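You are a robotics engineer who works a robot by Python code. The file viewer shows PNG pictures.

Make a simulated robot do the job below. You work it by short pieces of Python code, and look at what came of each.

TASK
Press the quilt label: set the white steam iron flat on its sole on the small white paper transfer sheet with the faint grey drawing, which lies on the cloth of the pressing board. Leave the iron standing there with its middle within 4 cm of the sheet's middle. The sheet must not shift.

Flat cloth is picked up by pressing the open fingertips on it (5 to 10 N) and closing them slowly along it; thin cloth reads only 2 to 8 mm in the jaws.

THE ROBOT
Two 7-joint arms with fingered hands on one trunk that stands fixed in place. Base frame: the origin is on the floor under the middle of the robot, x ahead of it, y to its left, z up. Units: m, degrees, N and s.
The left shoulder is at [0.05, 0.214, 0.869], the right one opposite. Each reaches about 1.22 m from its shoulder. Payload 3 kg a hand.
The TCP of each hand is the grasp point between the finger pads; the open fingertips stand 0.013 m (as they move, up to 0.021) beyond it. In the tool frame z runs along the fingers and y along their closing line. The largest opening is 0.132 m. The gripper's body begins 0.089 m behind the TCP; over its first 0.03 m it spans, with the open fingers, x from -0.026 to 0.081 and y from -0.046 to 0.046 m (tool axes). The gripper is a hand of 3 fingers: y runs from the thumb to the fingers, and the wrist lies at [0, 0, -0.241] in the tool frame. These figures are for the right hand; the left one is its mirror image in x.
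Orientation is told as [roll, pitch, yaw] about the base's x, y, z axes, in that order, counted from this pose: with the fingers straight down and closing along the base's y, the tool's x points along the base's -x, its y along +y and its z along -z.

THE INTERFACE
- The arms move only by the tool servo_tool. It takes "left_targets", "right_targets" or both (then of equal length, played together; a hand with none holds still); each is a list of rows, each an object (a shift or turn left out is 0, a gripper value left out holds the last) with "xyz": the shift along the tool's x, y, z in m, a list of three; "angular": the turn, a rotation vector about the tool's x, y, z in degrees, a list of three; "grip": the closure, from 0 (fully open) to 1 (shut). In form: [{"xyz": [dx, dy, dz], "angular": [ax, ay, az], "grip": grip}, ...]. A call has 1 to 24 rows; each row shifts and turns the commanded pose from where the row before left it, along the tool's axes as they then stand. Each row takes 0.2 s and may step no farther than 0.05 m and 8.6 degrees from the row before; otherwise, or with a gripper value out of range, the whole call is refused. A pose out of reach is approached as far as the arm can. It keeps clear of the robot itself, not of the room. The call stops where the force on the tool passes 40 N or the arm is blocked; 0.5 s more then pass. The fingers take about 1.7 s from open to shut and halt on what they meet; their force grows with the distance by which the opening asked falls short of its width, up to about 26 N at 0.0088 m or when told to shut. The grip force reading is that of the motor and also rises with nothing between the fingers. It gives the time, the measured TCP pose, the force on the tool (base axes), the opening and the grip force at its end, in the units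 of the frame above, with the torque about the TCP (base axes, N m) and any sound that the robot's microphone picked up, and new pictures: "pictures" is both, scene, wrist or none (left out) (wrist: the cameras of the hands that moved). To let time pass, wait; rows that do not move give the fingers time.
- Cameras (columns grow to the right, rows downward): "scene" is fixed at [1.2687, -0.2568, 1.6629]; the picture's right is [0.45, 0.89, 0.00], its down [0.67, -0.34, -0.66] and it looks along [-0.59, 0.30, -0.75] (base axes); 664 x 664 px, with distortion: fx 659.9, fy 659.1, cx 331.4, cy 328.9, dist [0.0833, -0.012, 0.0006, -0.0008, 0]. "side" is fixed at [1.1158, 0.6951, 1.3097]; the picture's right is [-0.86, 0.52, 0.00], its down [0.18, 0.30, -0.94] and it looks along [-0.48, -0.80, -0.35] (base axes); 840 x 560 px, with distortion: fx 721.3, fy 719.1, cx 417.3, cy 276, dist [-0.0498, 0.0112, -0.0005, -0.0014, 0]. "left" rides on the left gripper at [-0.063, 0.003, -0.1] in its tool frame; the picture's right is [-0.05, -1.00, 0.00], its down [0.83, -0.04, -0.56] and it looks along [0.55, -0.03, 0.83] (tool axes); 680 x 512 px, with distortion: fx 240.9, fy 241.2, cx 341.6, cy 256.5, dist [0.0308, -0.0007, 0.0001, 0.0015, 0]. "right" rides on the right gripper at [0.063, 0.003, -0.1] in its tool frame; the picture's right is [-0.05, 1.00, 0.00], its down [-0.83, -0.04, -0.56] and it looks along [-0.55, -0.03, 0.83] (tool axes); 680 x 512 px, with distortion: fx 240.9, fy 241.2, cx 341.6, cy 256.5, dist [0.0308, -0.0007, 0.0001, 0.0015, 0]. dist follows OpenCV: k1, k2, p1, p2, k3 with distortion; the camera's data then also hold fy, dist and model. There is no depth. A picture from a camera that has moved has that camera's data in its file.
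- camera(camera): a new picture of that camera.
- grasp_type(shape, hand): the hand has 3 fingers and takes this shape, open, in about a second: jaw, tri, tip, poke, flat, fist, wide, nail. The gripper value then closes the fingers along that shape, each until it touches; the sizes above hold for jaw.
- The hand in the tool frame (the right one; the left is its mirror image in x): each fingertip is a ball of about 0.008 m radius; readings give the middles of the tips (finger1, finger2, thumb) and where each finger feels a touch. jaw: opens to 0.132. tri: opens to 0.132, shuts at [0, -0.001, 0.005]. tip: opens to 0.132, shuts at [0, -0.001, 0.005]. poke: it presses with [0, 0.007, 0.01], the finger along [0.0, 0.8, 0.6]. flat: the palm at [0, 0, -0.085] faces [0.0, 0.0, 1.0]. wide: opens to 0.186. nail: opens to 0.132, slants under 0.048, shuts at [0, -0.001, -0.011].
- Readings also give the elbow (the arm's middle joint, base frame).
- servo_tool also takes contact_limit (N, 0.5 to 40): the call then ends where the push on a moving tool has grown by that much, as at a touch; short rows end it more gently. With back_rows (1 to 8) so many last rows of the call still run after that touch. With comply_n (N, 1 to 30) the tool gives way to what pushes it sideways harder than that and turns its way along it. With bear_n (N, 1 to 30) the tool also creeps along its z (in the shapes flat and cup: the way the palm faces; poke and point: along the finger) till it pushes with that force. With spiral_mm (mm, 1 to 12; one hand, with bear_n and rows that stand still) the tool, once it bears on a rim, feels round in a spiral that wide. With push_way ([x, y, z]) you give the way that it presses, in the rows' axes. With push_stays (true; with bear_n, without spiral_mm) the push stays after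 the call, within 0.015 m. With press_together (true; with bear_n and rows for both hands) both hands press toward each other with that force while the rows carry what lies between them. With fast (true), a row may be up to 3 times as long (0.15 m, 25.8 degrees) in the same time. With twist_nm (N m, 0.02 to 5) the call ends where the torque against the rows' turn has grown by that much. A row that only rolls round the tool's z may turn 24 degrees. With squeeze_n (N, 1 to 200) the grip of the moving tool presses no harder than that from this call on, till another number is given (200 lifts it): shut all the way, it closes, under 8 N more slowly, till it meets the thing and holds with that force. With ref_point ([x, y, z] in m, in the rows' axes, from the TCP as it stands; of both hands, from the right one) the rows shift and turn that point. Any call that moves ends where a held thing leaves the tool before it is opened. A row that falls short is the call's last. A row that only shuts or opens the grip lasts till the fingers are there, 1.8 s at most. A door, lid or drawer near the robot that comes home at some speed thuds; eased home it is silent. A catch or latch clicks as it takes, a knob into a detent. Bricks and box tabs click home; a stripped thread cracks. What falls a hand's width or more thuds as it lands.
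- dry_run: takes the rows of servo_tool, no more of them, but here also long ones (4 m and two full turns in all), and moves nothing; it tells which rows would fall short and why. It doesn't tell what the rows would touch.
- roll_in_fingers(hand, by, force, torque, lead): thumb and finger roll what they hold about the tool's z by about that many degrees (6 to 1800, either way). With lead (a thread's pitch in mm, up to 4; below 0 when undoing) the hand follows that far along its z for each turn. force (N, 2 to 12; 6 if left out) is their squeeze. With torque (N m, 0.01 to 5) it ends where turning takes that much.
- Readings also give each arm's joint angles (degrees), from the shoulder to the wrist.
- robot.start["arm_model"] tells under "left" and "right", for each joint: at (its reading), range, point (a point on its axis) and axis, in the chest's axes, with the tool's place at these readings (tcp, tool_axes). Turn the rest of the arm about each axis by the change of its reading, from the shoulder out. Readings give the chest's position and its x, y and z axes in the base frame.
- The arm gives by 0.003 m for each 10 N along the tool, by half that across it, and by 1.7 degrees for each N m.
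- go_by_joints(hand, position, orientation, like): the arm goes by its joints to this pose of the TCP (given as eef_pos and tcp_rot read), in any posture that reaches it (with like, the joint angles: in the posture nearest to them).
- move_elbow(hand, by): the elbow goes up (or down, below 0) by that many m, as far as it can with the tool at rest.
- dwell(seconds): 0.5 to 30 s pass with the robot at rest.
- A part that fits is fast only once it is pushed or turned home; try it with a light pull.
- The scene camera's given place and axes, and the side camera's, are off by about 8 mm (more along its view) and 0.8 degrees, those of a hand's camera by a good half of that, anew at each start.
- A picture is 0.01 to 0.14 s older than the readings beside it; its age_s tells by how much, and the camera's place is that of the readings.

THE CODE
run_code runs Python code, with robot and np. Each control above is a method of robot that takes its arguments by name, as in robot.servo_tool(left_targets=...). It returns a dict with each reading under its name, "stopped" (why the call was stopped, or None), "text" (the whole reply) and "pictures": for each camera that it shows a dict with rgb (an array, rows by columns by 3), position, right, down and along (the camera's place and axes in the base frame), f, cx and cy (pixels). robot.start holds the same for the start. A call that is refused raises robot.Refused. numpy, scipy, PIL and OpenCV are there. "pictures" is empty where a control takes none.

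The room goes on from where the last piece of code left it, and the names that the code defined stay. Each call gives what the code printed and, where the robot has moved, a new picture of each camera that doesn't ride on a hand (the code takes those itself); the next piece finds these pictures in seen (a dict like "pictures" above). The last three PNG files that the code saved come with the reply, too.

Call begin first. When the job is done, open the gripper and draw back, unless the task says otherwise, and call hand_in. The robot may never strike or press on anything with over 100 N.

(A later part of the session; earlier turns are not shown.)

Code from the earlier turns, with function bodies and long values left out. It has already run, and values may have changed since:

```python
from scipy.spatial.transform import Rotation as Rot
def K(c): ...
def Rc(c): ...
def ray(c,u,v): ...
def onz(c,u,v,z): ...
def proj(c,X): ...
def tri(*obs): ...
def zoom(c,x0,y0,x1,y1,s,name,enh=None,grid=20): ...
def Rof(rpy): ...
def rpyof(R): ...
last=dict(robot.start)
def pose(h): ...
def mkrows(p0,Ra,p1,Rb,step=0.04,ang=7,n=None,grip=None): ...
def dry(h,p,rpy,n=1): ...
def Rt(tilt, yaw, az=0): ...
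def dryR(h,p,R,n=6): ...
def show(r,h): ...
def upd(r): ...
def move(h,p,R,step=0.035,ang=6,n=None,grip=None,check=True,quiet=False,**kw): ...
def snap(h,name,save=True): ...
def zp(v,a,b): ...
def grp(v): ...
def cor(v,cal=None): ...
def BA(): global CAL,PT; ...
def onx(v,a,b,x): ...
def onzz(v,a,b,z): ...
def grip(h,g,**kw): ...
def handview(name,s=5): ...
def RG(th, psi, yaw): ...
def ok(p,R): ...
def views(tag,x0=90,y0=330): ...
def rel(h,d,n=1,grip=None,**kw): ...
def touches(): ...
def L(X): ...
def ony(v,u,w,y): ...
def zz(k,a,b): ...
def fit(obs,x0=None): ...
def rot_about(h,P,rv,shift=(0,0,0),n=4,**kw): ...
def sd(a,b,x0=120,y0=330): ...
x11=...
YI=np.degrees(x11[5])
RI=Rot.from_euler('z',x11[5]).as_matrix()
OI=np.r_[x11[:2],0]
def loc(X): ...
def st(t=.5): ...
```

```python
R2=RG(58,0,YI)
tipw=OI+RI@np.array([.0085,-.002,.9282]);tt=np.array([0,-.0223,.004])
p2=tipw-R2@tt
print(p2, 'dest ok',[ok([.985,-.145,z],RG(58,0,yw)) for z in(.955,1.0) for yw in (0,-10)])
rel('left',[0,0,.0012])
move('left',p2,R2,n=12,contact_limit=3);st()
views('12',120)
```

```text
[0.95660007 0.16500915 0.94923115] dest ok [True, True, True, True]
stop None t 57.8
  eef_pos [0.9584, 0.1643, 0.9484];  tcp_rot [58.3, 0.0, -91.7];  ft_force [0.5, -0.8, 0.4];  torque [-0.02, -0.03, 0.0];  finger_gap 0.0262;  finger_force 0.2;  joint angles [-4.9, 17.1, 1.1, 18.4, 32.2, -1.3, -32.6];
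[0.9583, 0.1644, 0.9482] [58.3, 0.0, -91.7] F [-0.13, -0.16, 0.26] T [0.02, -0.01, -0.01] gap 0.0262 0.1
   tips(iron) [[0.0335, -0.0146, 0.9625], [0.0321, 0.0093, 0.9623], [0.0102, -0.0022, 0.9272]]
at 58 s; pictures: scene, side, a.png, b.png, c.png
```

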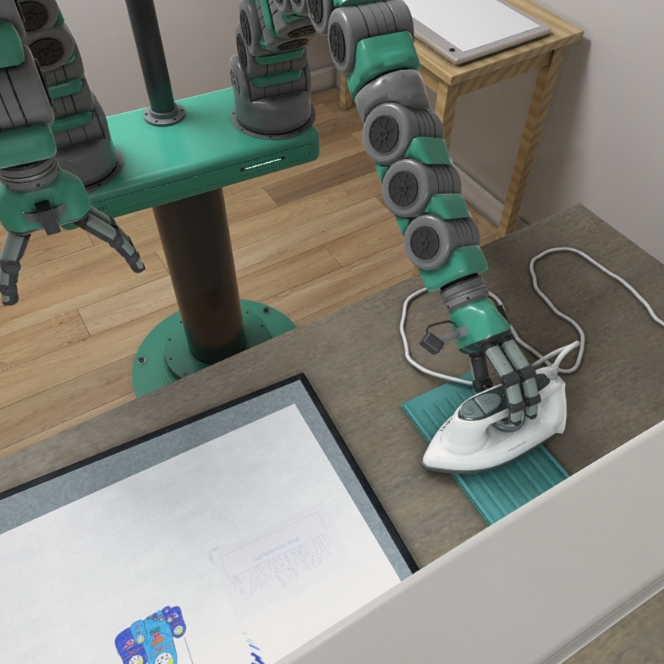

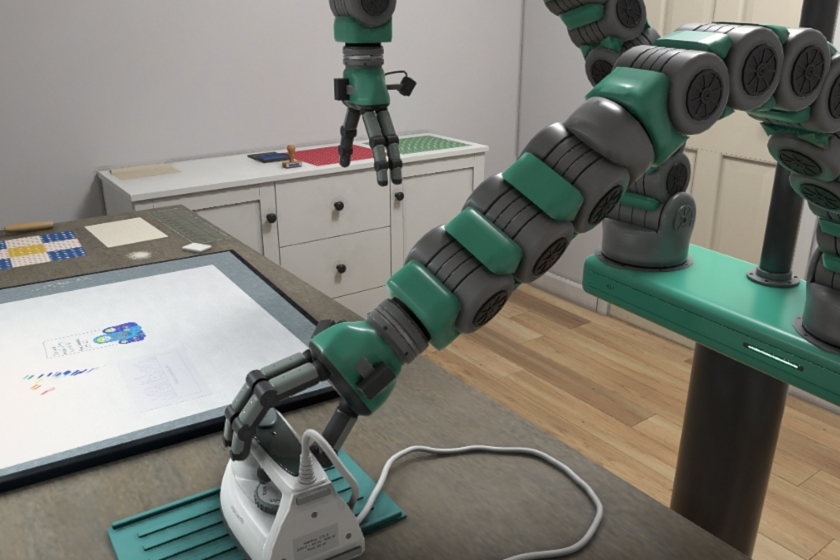

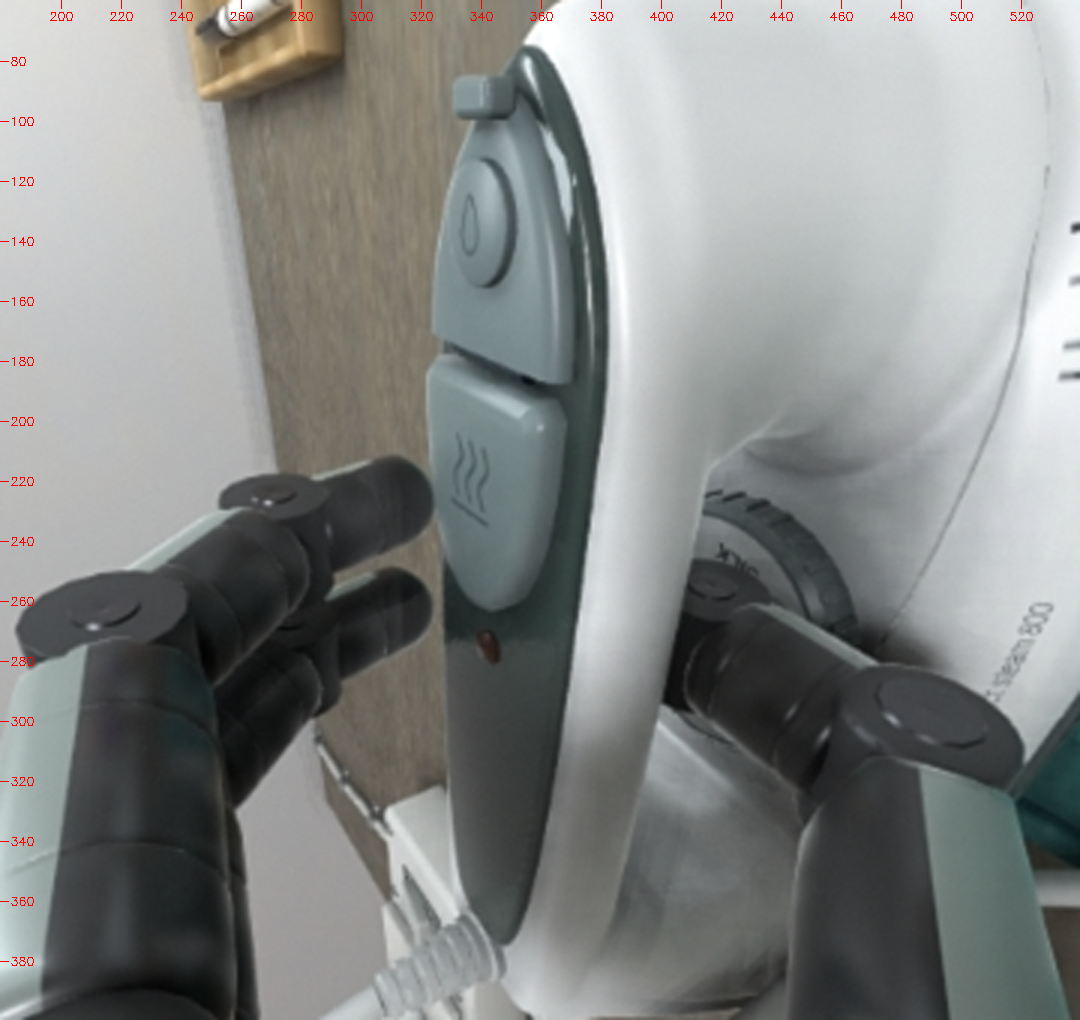

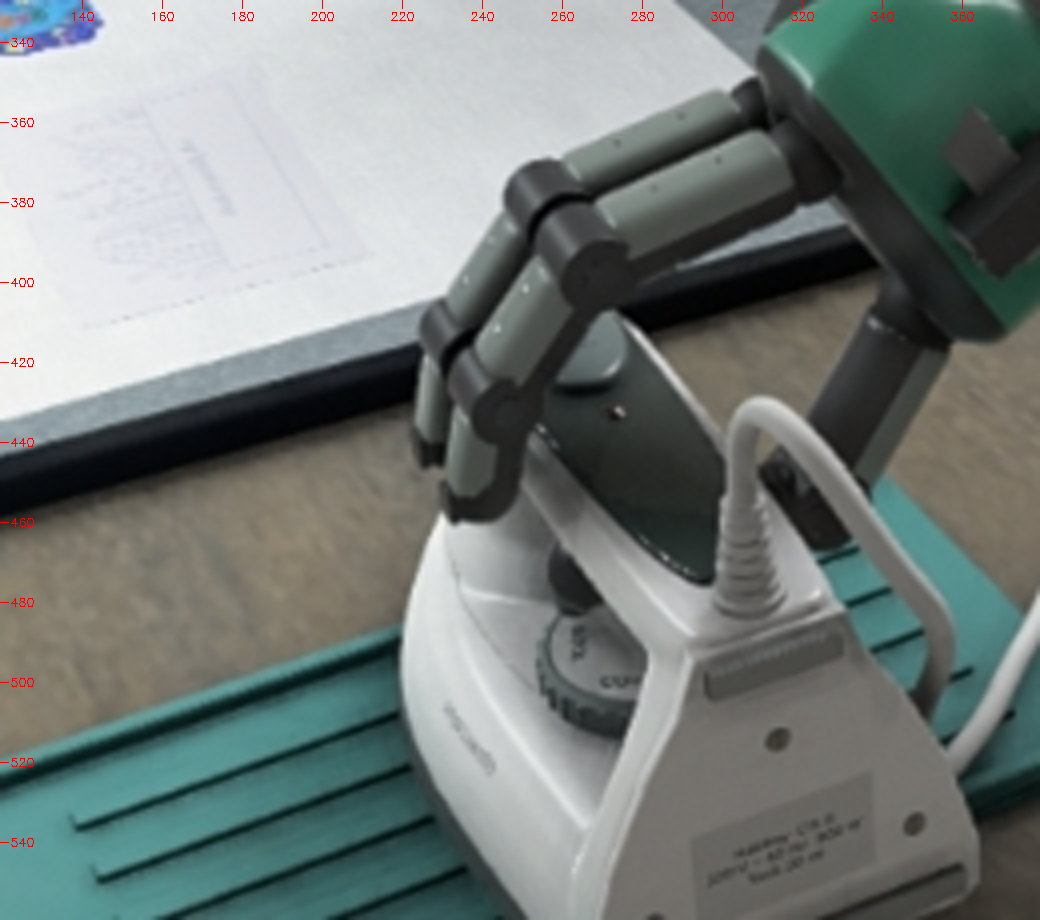

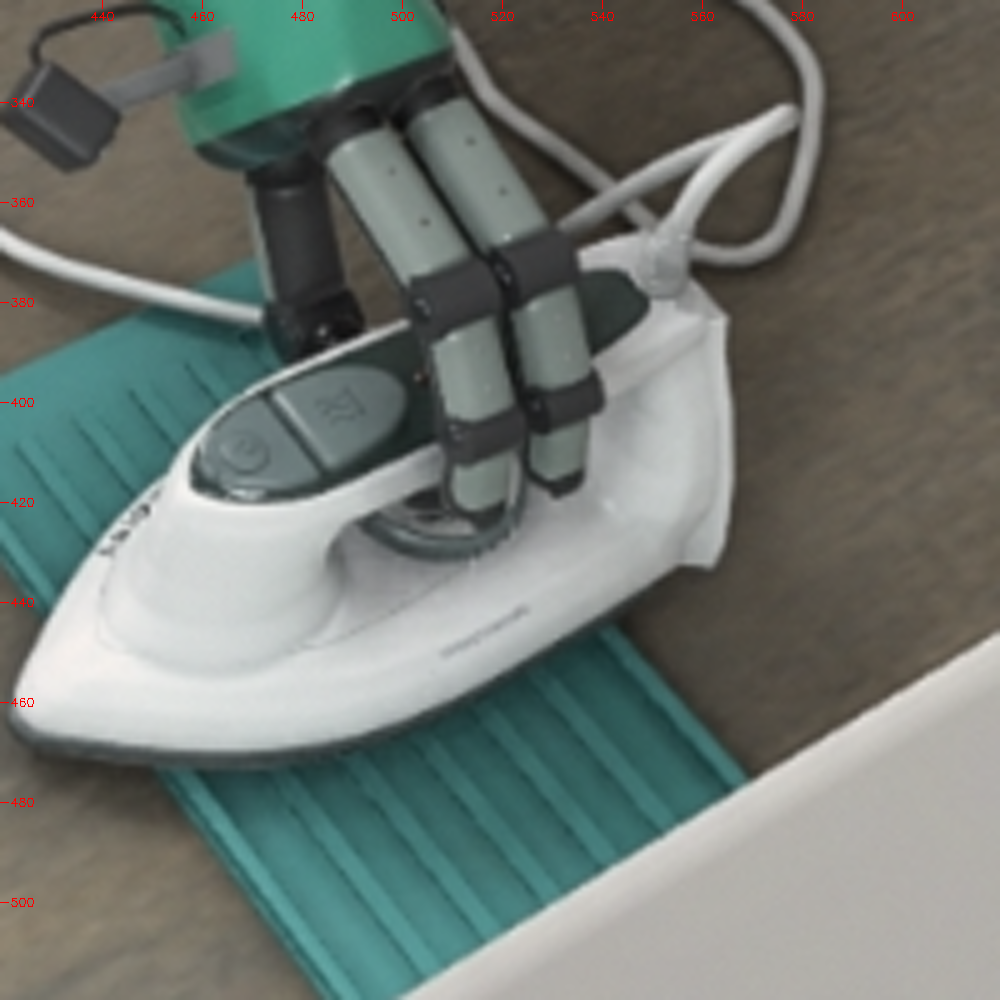

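```python
rel('left',[-.002,.001,.001]);st()
for g in (.84,.87,.895):
    grip('left',g);r=st()
    if r['left_finger_force']>6: break
views('13',120)
```

```text
[0.9562, 0.1652, 0.9497] [58.3, 0.0, -91.6] F [0.16, 0.3, 0.14] T [0.02, -0.04, 0.01] gap 0.0262 0.0
   tips(iron) [[0.0314, -0.0139, 0.964], [0.03, 0.01, 0.9638], [0.0081, -0.0015, 0.9287]]
[0.9562, 0.1651, 0.9497] [58.4, 0.0, -91.7] F [-0.08, 0.19, -0.4] T [0.0, 0.02, -0.01] gap 0.0191 0.0
   tips(iron) [[0.0309, -0.0141, 0.9629], [0.0306, 0.0105, 0.9637], [0.0107, -0.001, 0.9292]]
   touch [None, None, [0.0002, -0.0214, -0.0195]] 
   touch(iron) [None, None, [-0.0113, -0.0018, 0.9417]]
[0.956, 0.1652, 0.949] [58.4, -0.1, -91.7] F [-1.07, 0.51, -3.53] T [-0.02, -0.09, -0.01] gap 0.0164 0.1
   tips(iron) [[0.0293, -0.0136, 0.9604], [0.029, 0.0096, 0.9607], [0.0108, -0.002, 0.932]]
   touch [None, None, [0.0005, -0.0205, -0.0197]] 
   touch(iron) [None, None, [-0.0112, -0.0014, 0.9419]]
[0.9545, 0.1661, 0.9501] [58.4, -0.1, -91.7] F [-0.17, 0.07, -0.6] T [-0.04, -0.14, 0.01] gap 0.0156 5.8
   tips(iron) [[0.0262, -0.0124, 0.9587], [0.0249, 0.0112, 0.9587], [0.0094, -0.0012, 0.9346]]
   touch [[-0.0127, 0.011, -0.0011], [0.0106, 0.0087, -0.0017], [-0.0004, -0.0206, -0.0186]] 
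   touch(iron) [[0.0196, -0.0136, 0.9601], [0.0179, 0.0096, 0.9584], [-0.0118, -0.0015, 0.9423]]
at 64 s; pictures: scene, side, a.png, b.png, c.png
```

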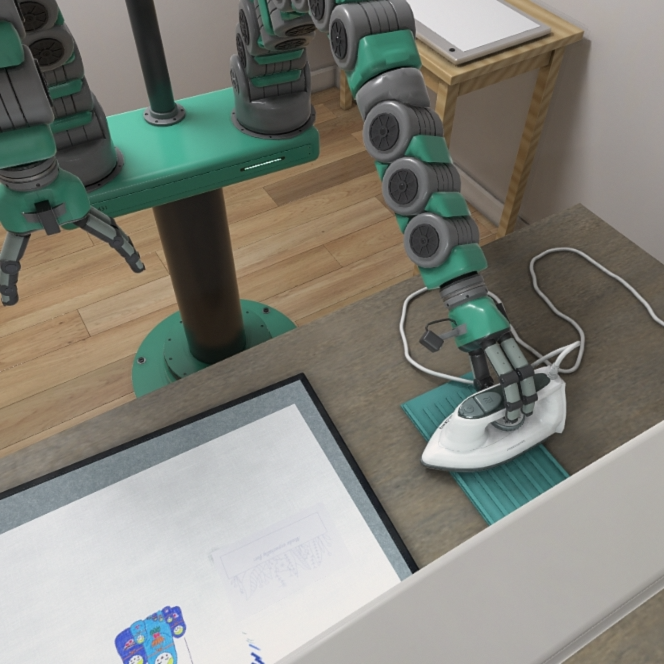

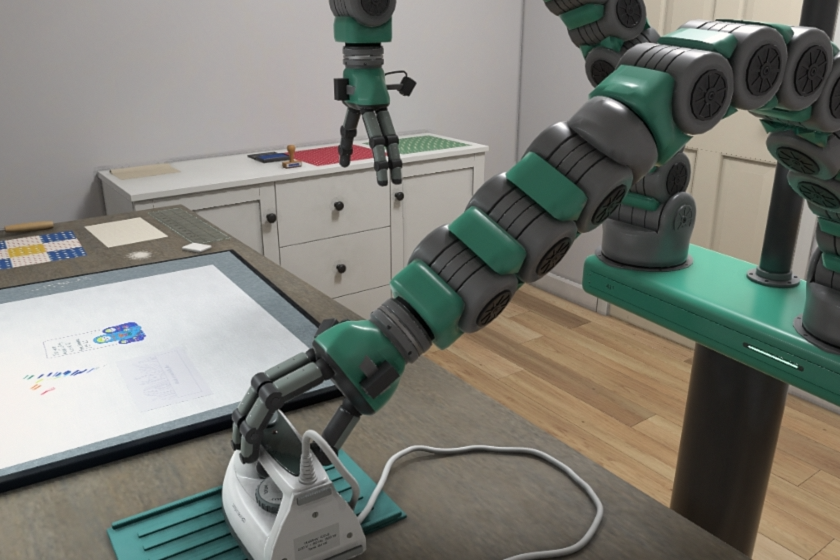

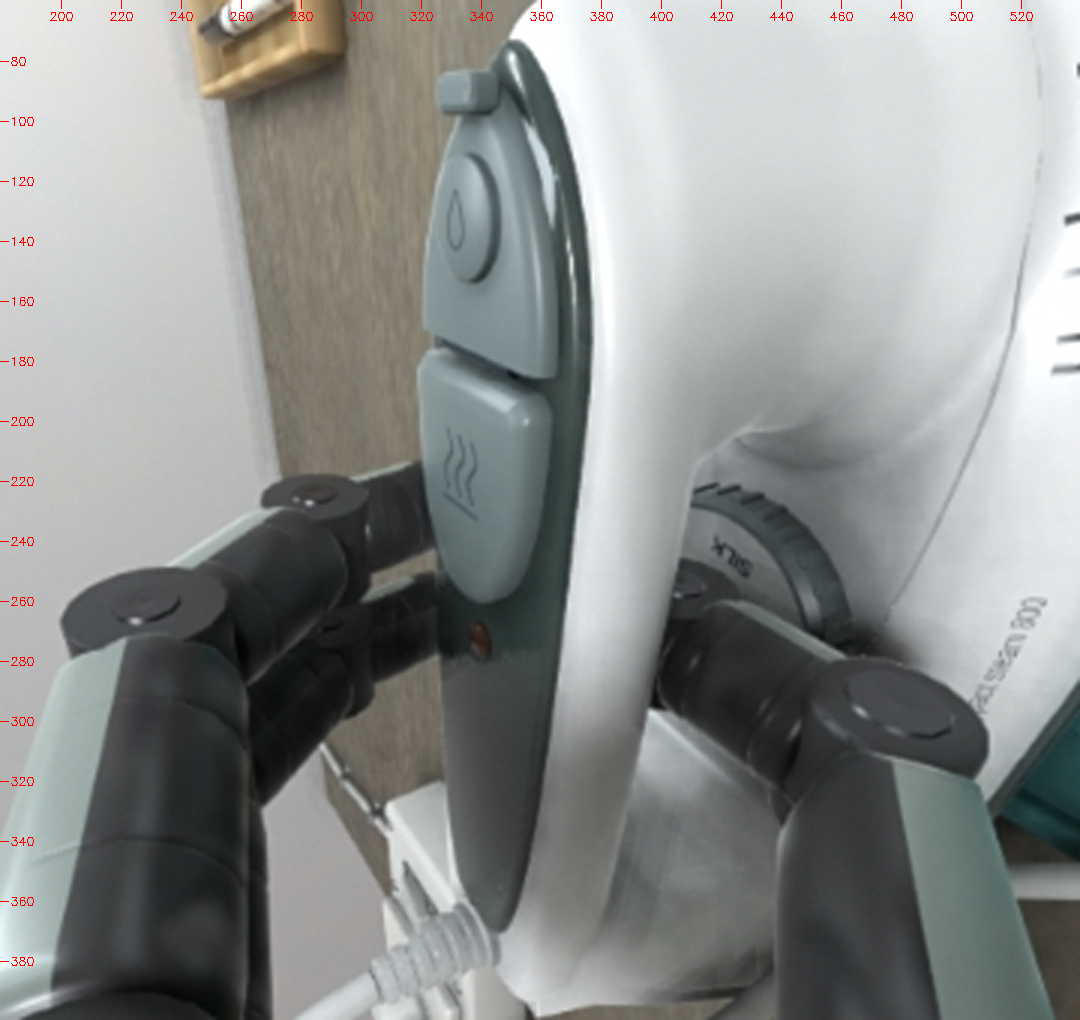

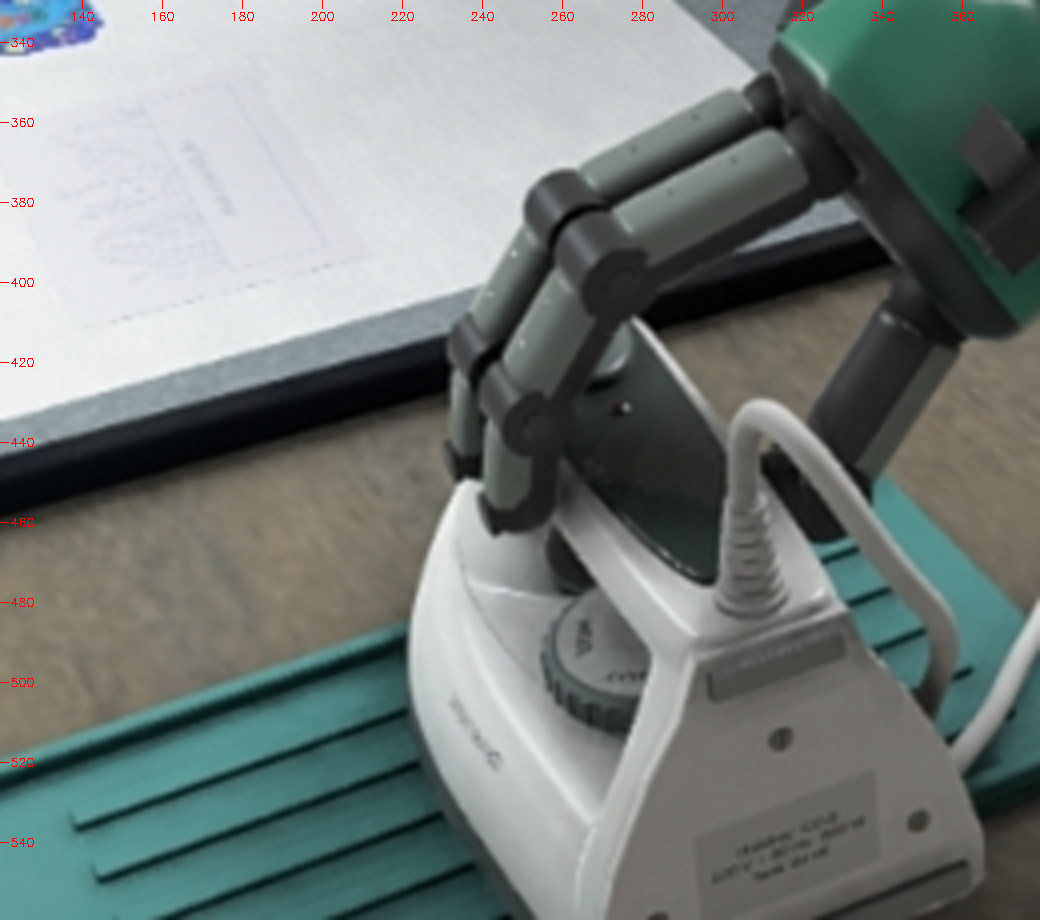

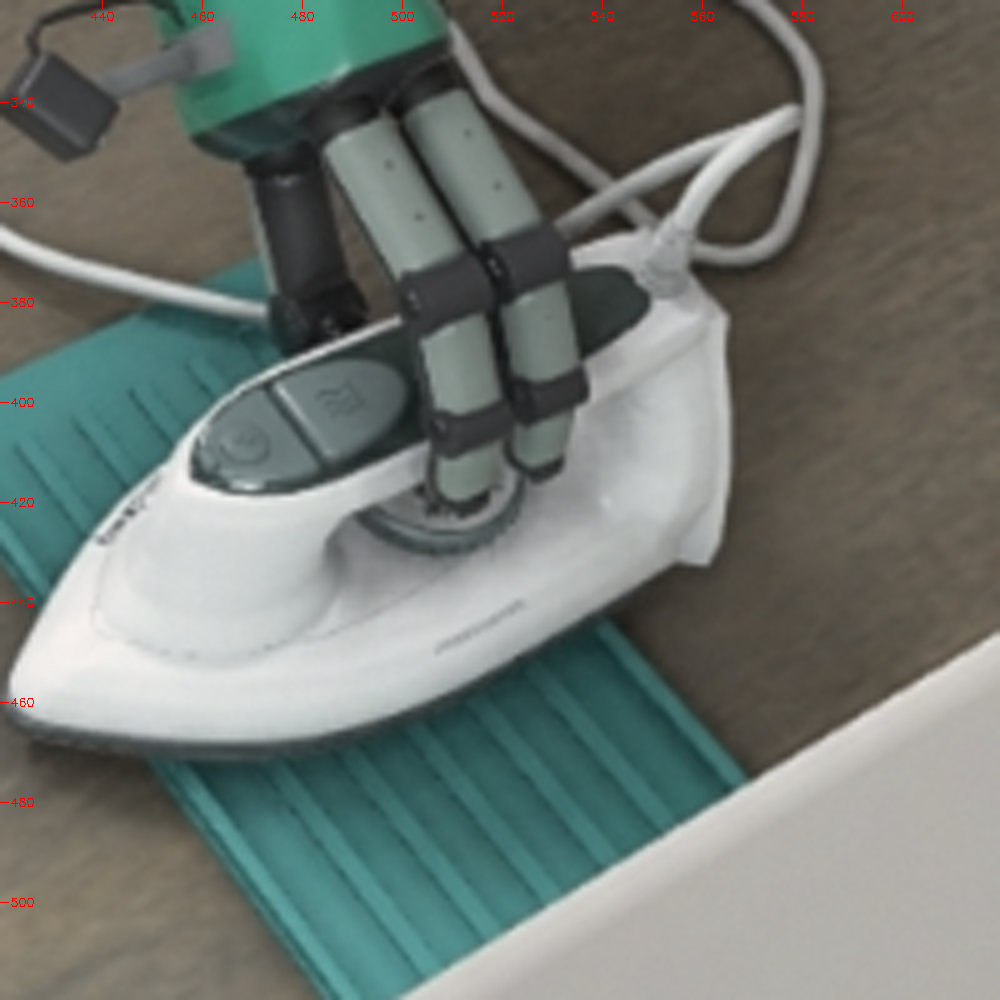

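```python
for d in (.003,.003,.005):
    rel('left',[0,0,d],3);st()
views('14',120)
```

```text
[0.9555, 0.1666, 0.9525] [58.4, 0.0, -91.7] F [-0.03, -0.36, -7.52] T [0.01, -0.19, 0.0] gap 0.0161 6.1
   tips(iron) [[0.0269, -0.0126, 0.9605], [0.0259, 0.0117, 0.9612], [0.0096, -0.0007, 0.935]]
   touch [[-0.0125, 0.0086, -0.0006], [0.0112, 0.0082, -0.0008], [0.0, -0.0217, -0.0187]] 
   touch(iron) [[0.0198, -0.0129, 0.9601], [0.0194, 0.0108, 0.9599], [-0.0115, -0.0005, 0.9438]]
[0.9556, 0.167, 0.9566] [58.4, 0.0, -91.7] F [0.53, 0.08, -7.06] T [-0.02, -0.14, 0.0] gap 0.0157 6.3
   tips(iron) [[0.0265, -0.0117, 0.9657], [0.026, 0.0121, 0.9653], [0.0105, -0.0005, 0.9406]]
   touch [[-0.0123, 0.009, -0.0011], [0.0112, 0.0085, -0.0015], [-0.0001, -0.0216, -0.0203]] 
   touch(iron) [[0.0197, -0.0123, 0.9648], [0.019, 0.0112, 0.9646], [-0.0127, -0.0002, 0.9488]]
stopped in row 3 (left hand): the held thing left the tool; the commanded pose is now the measured one
[0.9567, 0.1662, 0.9617] [58.6, -0.1, -91.6] F [0.08, 0.18, -7.09] T [-0.01, -0.14, -0.01] gap 0.0136 0.1
   tips(iron) [[0.0292, -0.0129, 0.9709], [0.0291, 0.0118, 0.9718], [0.0112, -0.0016, 0.9463]]
   touch [None, None, [0.0006, -0.0196, -0.0195]] 
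   touch(iron) [None, None, [-0.0099, -0.0003, 0.9551]]
at 70 s; pictures: scene, side, a.png, b.png, c.png
```

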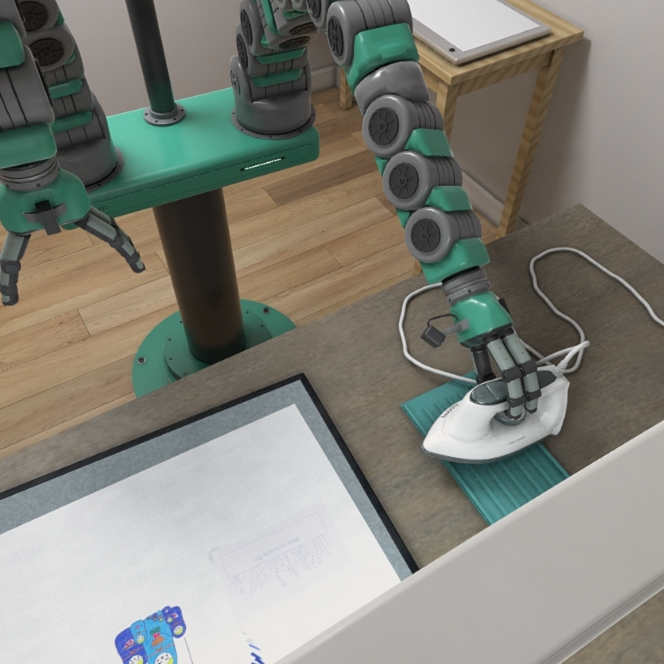

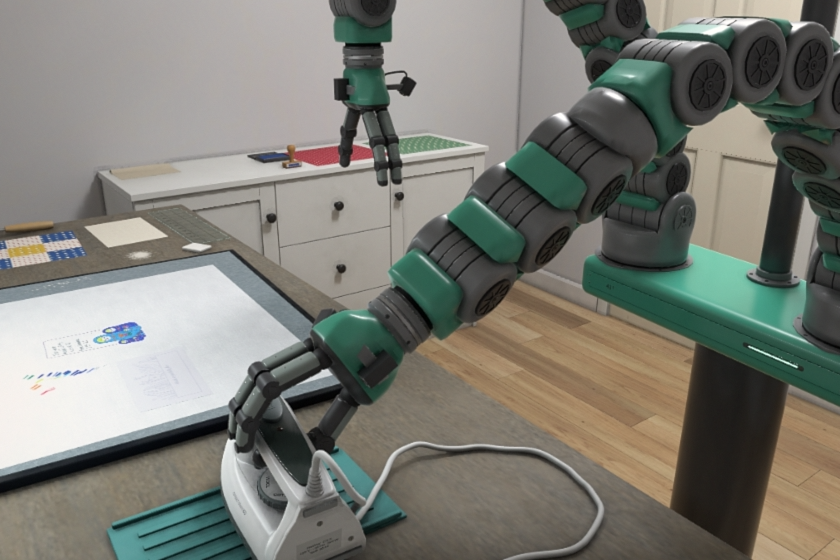

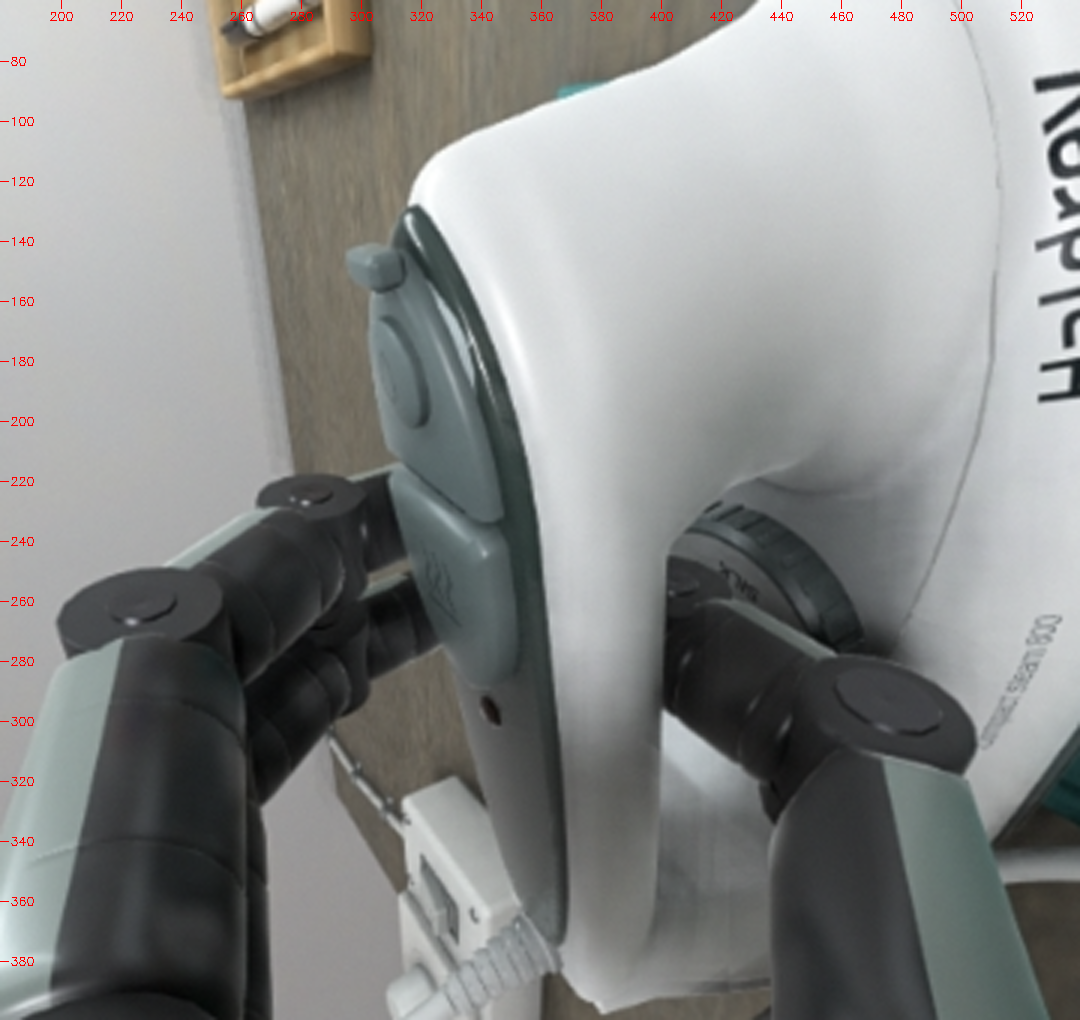

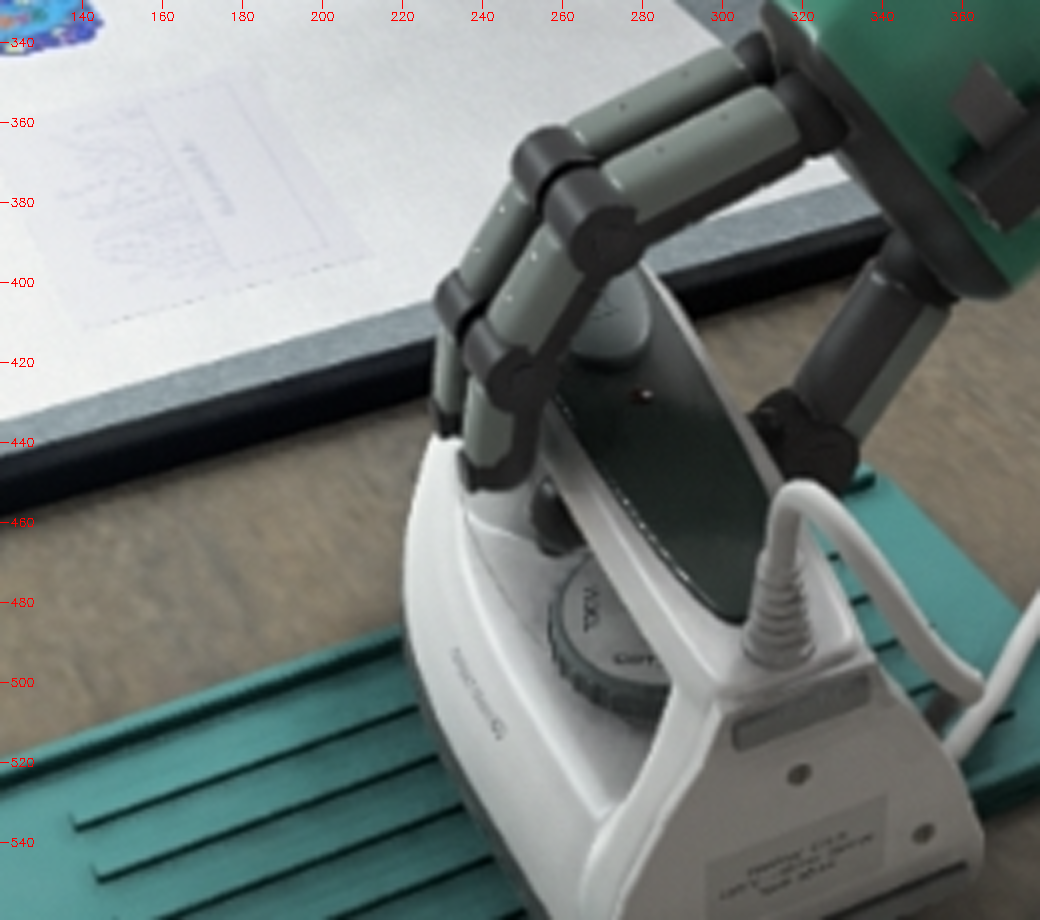

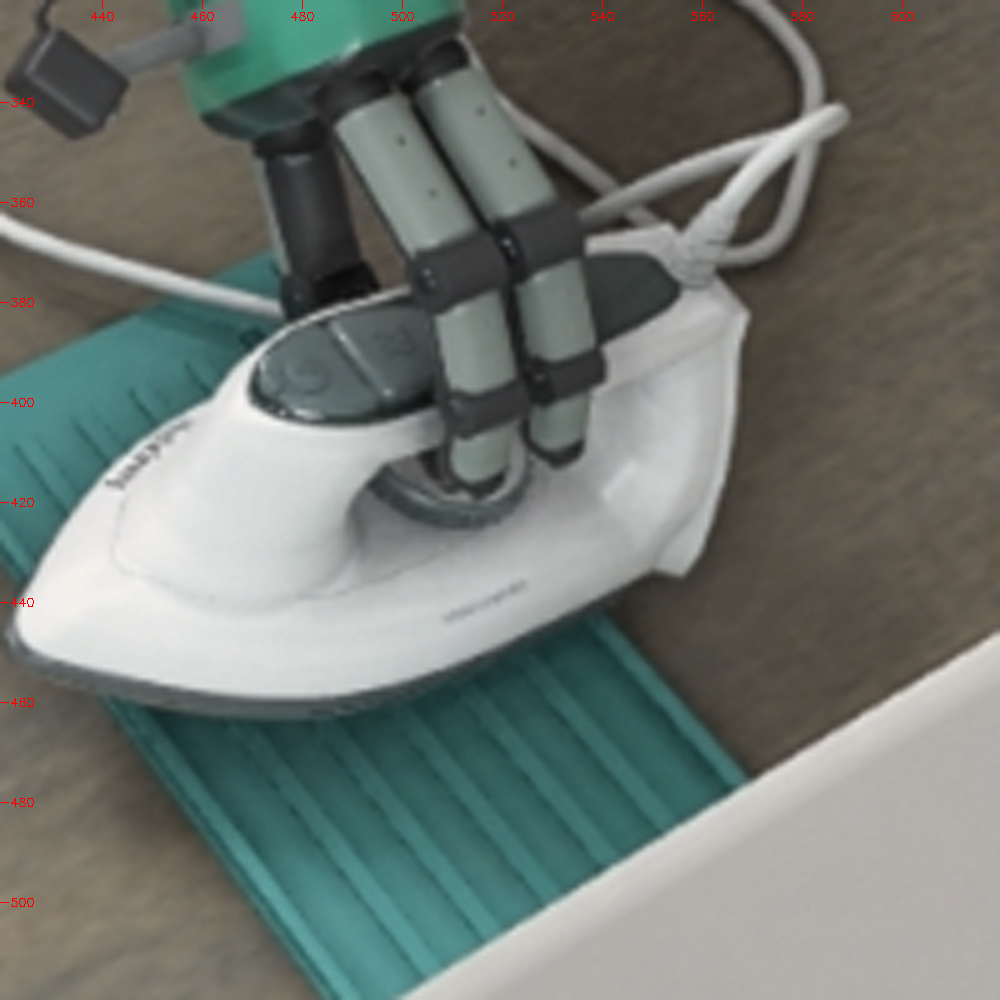

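```python
x14=fit([('sd14','scT',sd(798,773)),('sd14','scR',sd(923,833)),('sd14','led',sd(641,396)),('sc14','tip',zz('sc',10,640)),('sc14','darkend',zz('sc',680,290)),('L14','led',zz('L',490,710)),('L14','nub',zz('L',372,265)),('L14','darkend',zz('L',558,943))])
R14=Rot.from_euler('xyz',x14[3:]).as_matrix();p,R=pose('left')
print('thumb contact in iron',R14.T@(p+R@np.array([0,-.0196,-.0195])-x14[:3]))
print('sole pts',[(x14[:3]+R14@np.array(q)).round(4) for q in ([0,.05,0],[0,.065,0],[0,.08,.011],[0,-.11,0])])
r=st(4)
for i in range(3):
    rel('left',[0,0,-.004],4);st(1.5)
views('15',120)
```

```text
origin [0.9381 0.1624 0.8785] pitch(x),roll(y),yaw [-11.1   1.1  -0.7] res [1.8 1.8 0.7 3.8 4.1 3.3 1.4 6.5]
thumb contact in iron [-0.00985395 -0.01040198  0.07583585]
sole pts [array([0.9386, 0.2115, 0.8689]), array([0.9387, 0.2262, 0.866 ]), array([0.9391, 0.243 , 0.8739]), array([0.9371, 0.0545, 0.8997])]
[0.9567, 0.1661, 0.9618] [58.6, -0.1, -91.6] F [0.03, -0.25, -6.74] T [-0.01, -0.19, 0.02] gap 0.0141 0.1
   tips(iron) [[0.0292, -0.013, 0.971], [0.0291, 0.0117, 0.9719], [0.0112, -0.0017, 0.9464]]
   touch [None, None, [0.0007, -0.0205, -0.02]] 
   touch(iron) [None, None, [-0.0108, -0.0003, 0.9547]]
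stopped in row 2 (left hand): the held thing left the tool; the commanded pose is now the measured one
[0.9581, 0.165, 0.9587] [58.8, -0.1, -91.5] F [0.0, -0.24, -6.47] T [-0.01, -0.12, 0.01] gap 0.0122 0.1
   tips(iron) [[0.0306, -0.0141, 0.968], [0.0305, 0.0106, 0.9689], [0.0146, -0.0019, 0.943]]
   touch [None, None, [0.0006, -0.0198, -0.0192]] 
   touch(iron) [None, None, [-0.0083, -0.0015, 0.9517]]
[0.9577, 0.1658, 0.9553] [58.8, -0.1, -91.5] F [-0.02, -0.24, -5.75] T [-0.01, -0.18, -0.05] gap 0.0136 0.0
   tips(iron) [[0.0302, -0.0133, 0.9646], [0.0301, 0.0114, 0.9655], [0.0131, -0.0018, 0.9403]]
   touch [None, None, [0.0014, -0.0207, -0.0205]] 
   touch(iron) [None, None, [-0.0103, 0.0001, 0.9482]]
[0.9564, 0.1648, 0.9528] [58.8, -0.1, -91.5] F [0.3, -1.28, -4.22] T [0.0, -0.08, 0.04] gap 0.0143 0.1
   tips(iron) [[0.0289, -0.0143, 0.9621], [0.0288, 0.0104, 0.963], [0.0116, -0.0026, 0.9368]]
   touch [None, None, [0.0011, -0.0211, -0.02]] 
   touch(iron) [None, None, [-0.0113, -0.0013, 0.9451]]
at 82 s; pictures: scene, side, a.png, b.png, c.png
```

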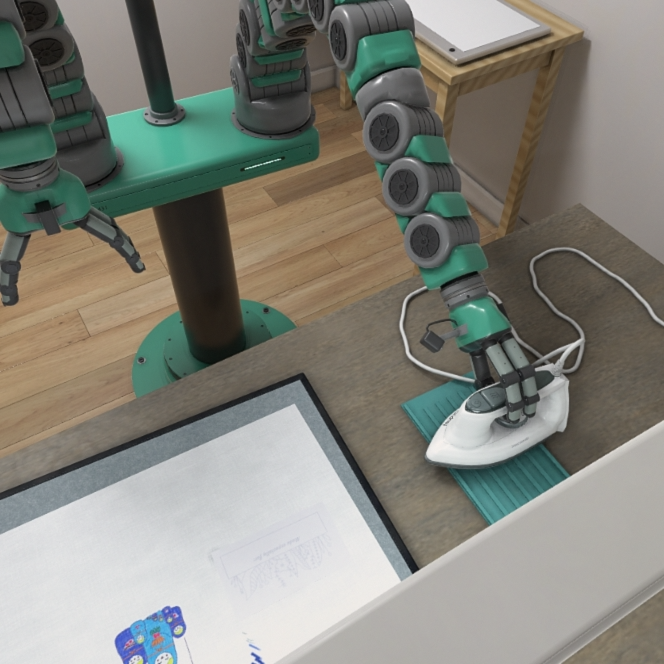

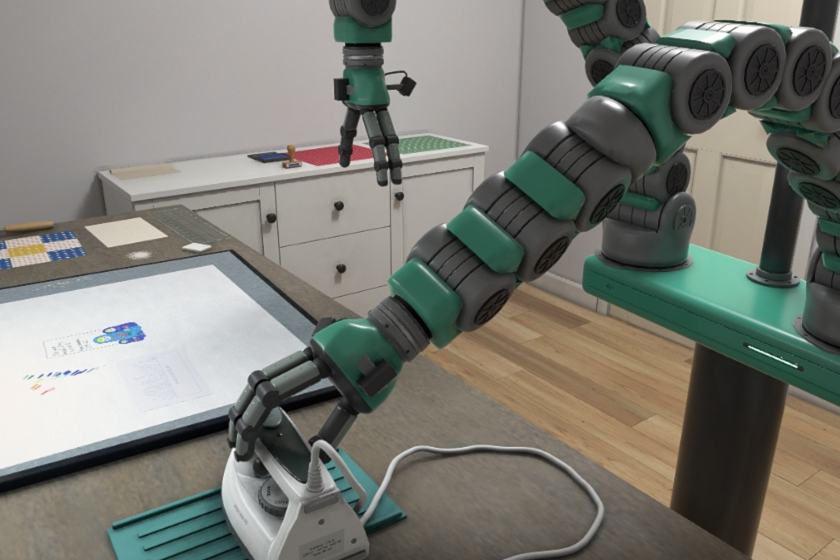

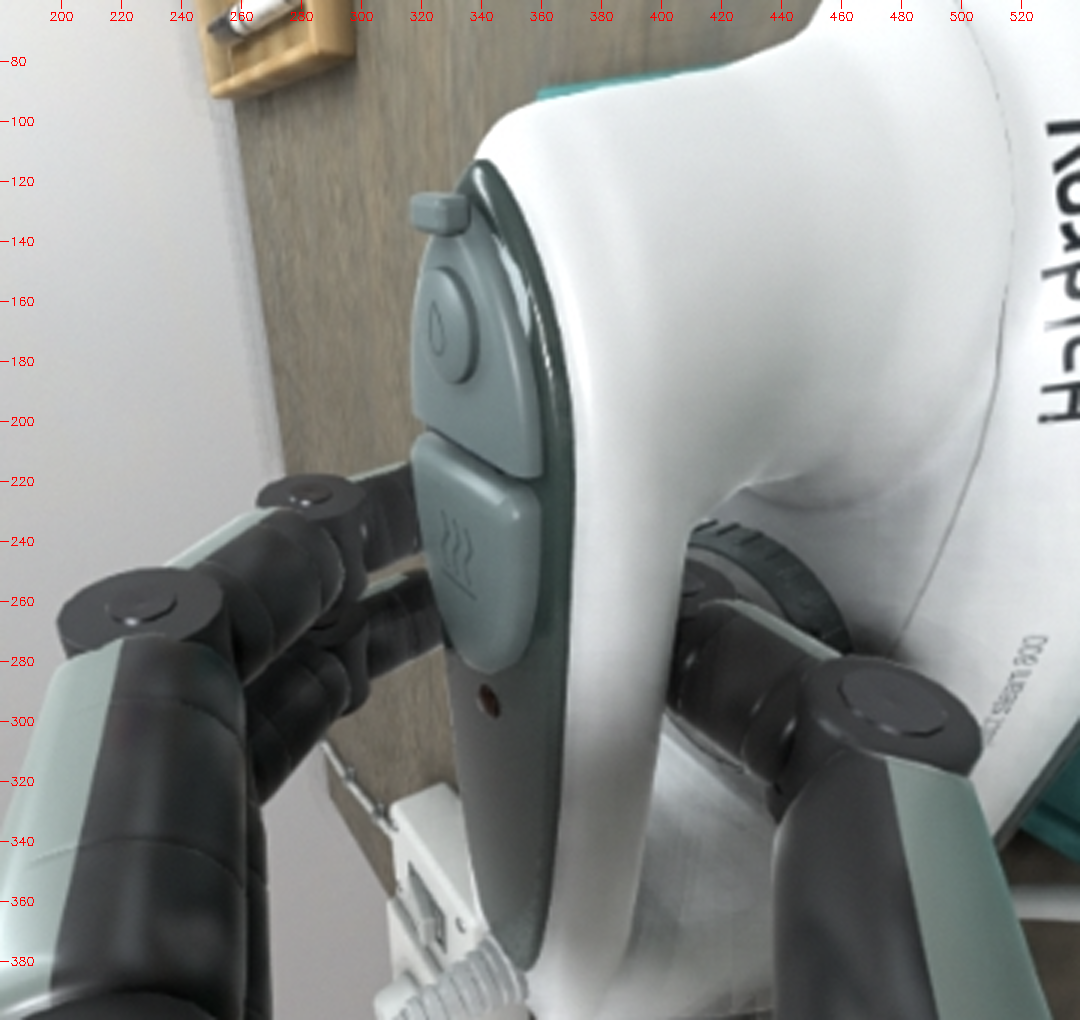

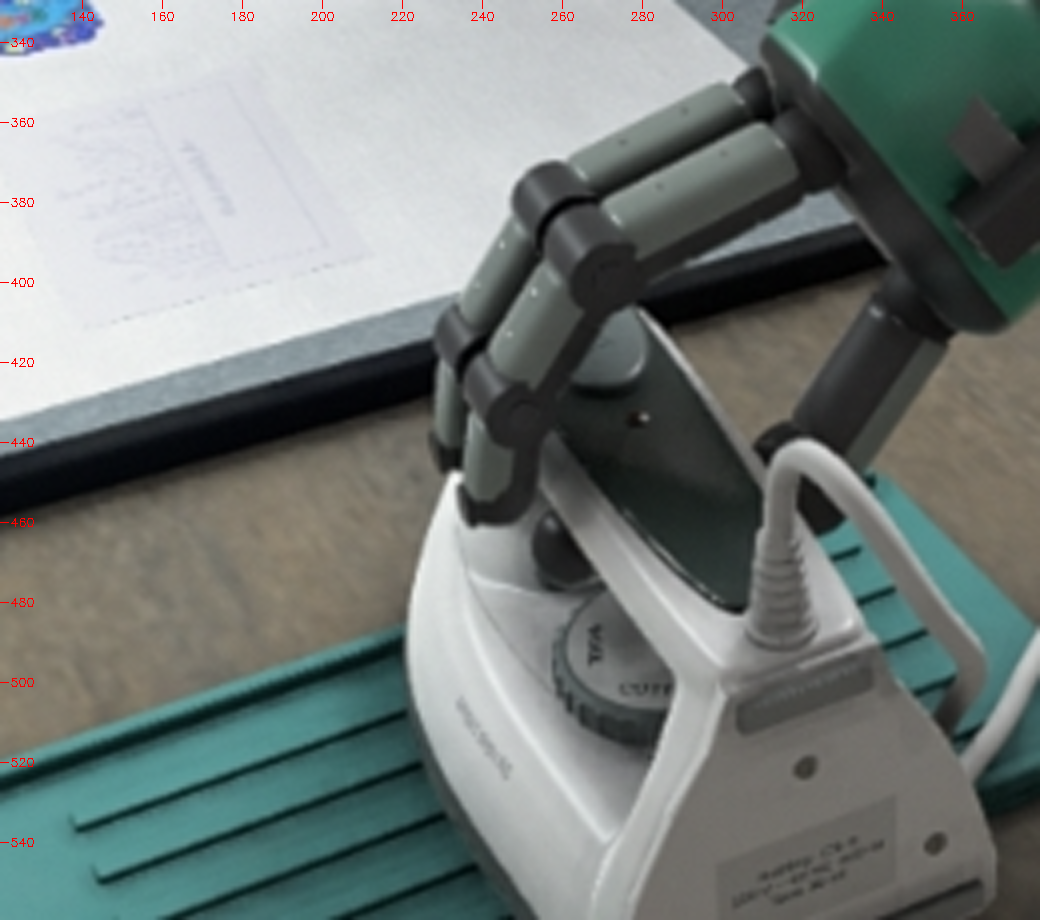

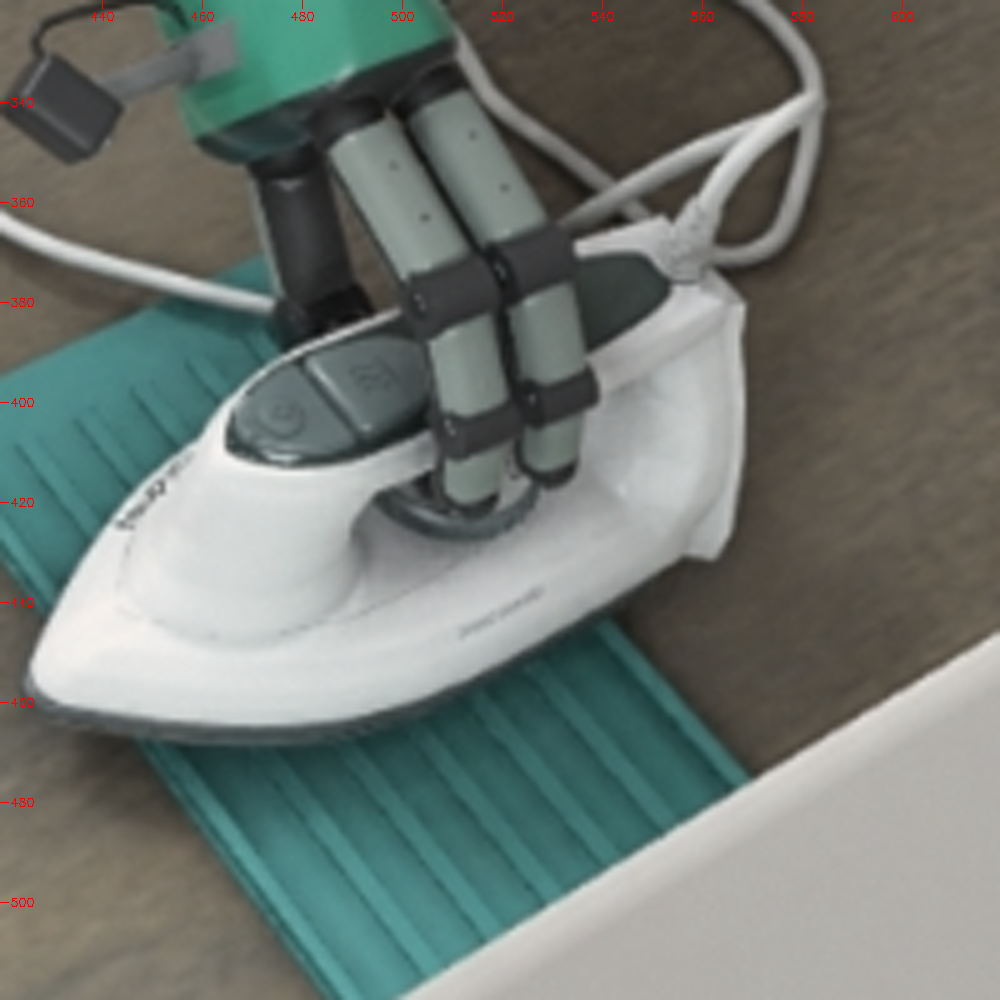

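```python
rel('left',[0,0,-.003],3);st()
grip('left',.85);st()
grip('left',.80);st()
views('16',120)
```

```text
[0.9577, 0.1656, 0.9489] [58.7, -0.1, -91.5] F [0.19, -1.75, -3.49] T [0.01, -0.1, 0.01] gap 0.0142 0.0
   tips(iron) [[0.0302, -0.0135, 0.9581], [0.0301, 0.0112, 0.959], [0.0131, -0.0015, 0.9335]]
   touch [None, None, [0.0, -0.0204, -0.0199]] 
   touch(iron) [None, None, [-0.0096, -0.0015, 0.9418]]
[0.9575, 0.166, 0.9492] [58.7, -0.1, -91.5] F [0.52, -0.39, -2.32] T [-0.03, -0.1, 0.03] gap 0.0202 0.1
   tips(iron) [[0.0312, -0.0133, 0.9618], [0.0315, 0.0107, 0.9616], [0.011, -0.0012, 0.931]]
   touch [None, None, [-0.0006, -0.0216, -0.0211]] 
   touch(iron) [None, None, [-0.0115, -0.0018, 0.9417]]
[0.9576, 0.166, 0.9493] [58.6, -0.1, -91.6] F [-0.11, -0.07, 0.18] T [0.01, -0.01, -0.01] gap 0.0269 0.0
   tips(iron) [[0.0332, -0.0134, 0.9646], [0.0336, 0.0118, 0.9642], [0.0094, -0.0009, 0.9274]]
at 86 s; pictures: scene, side, a.png, b.png, c.png
```

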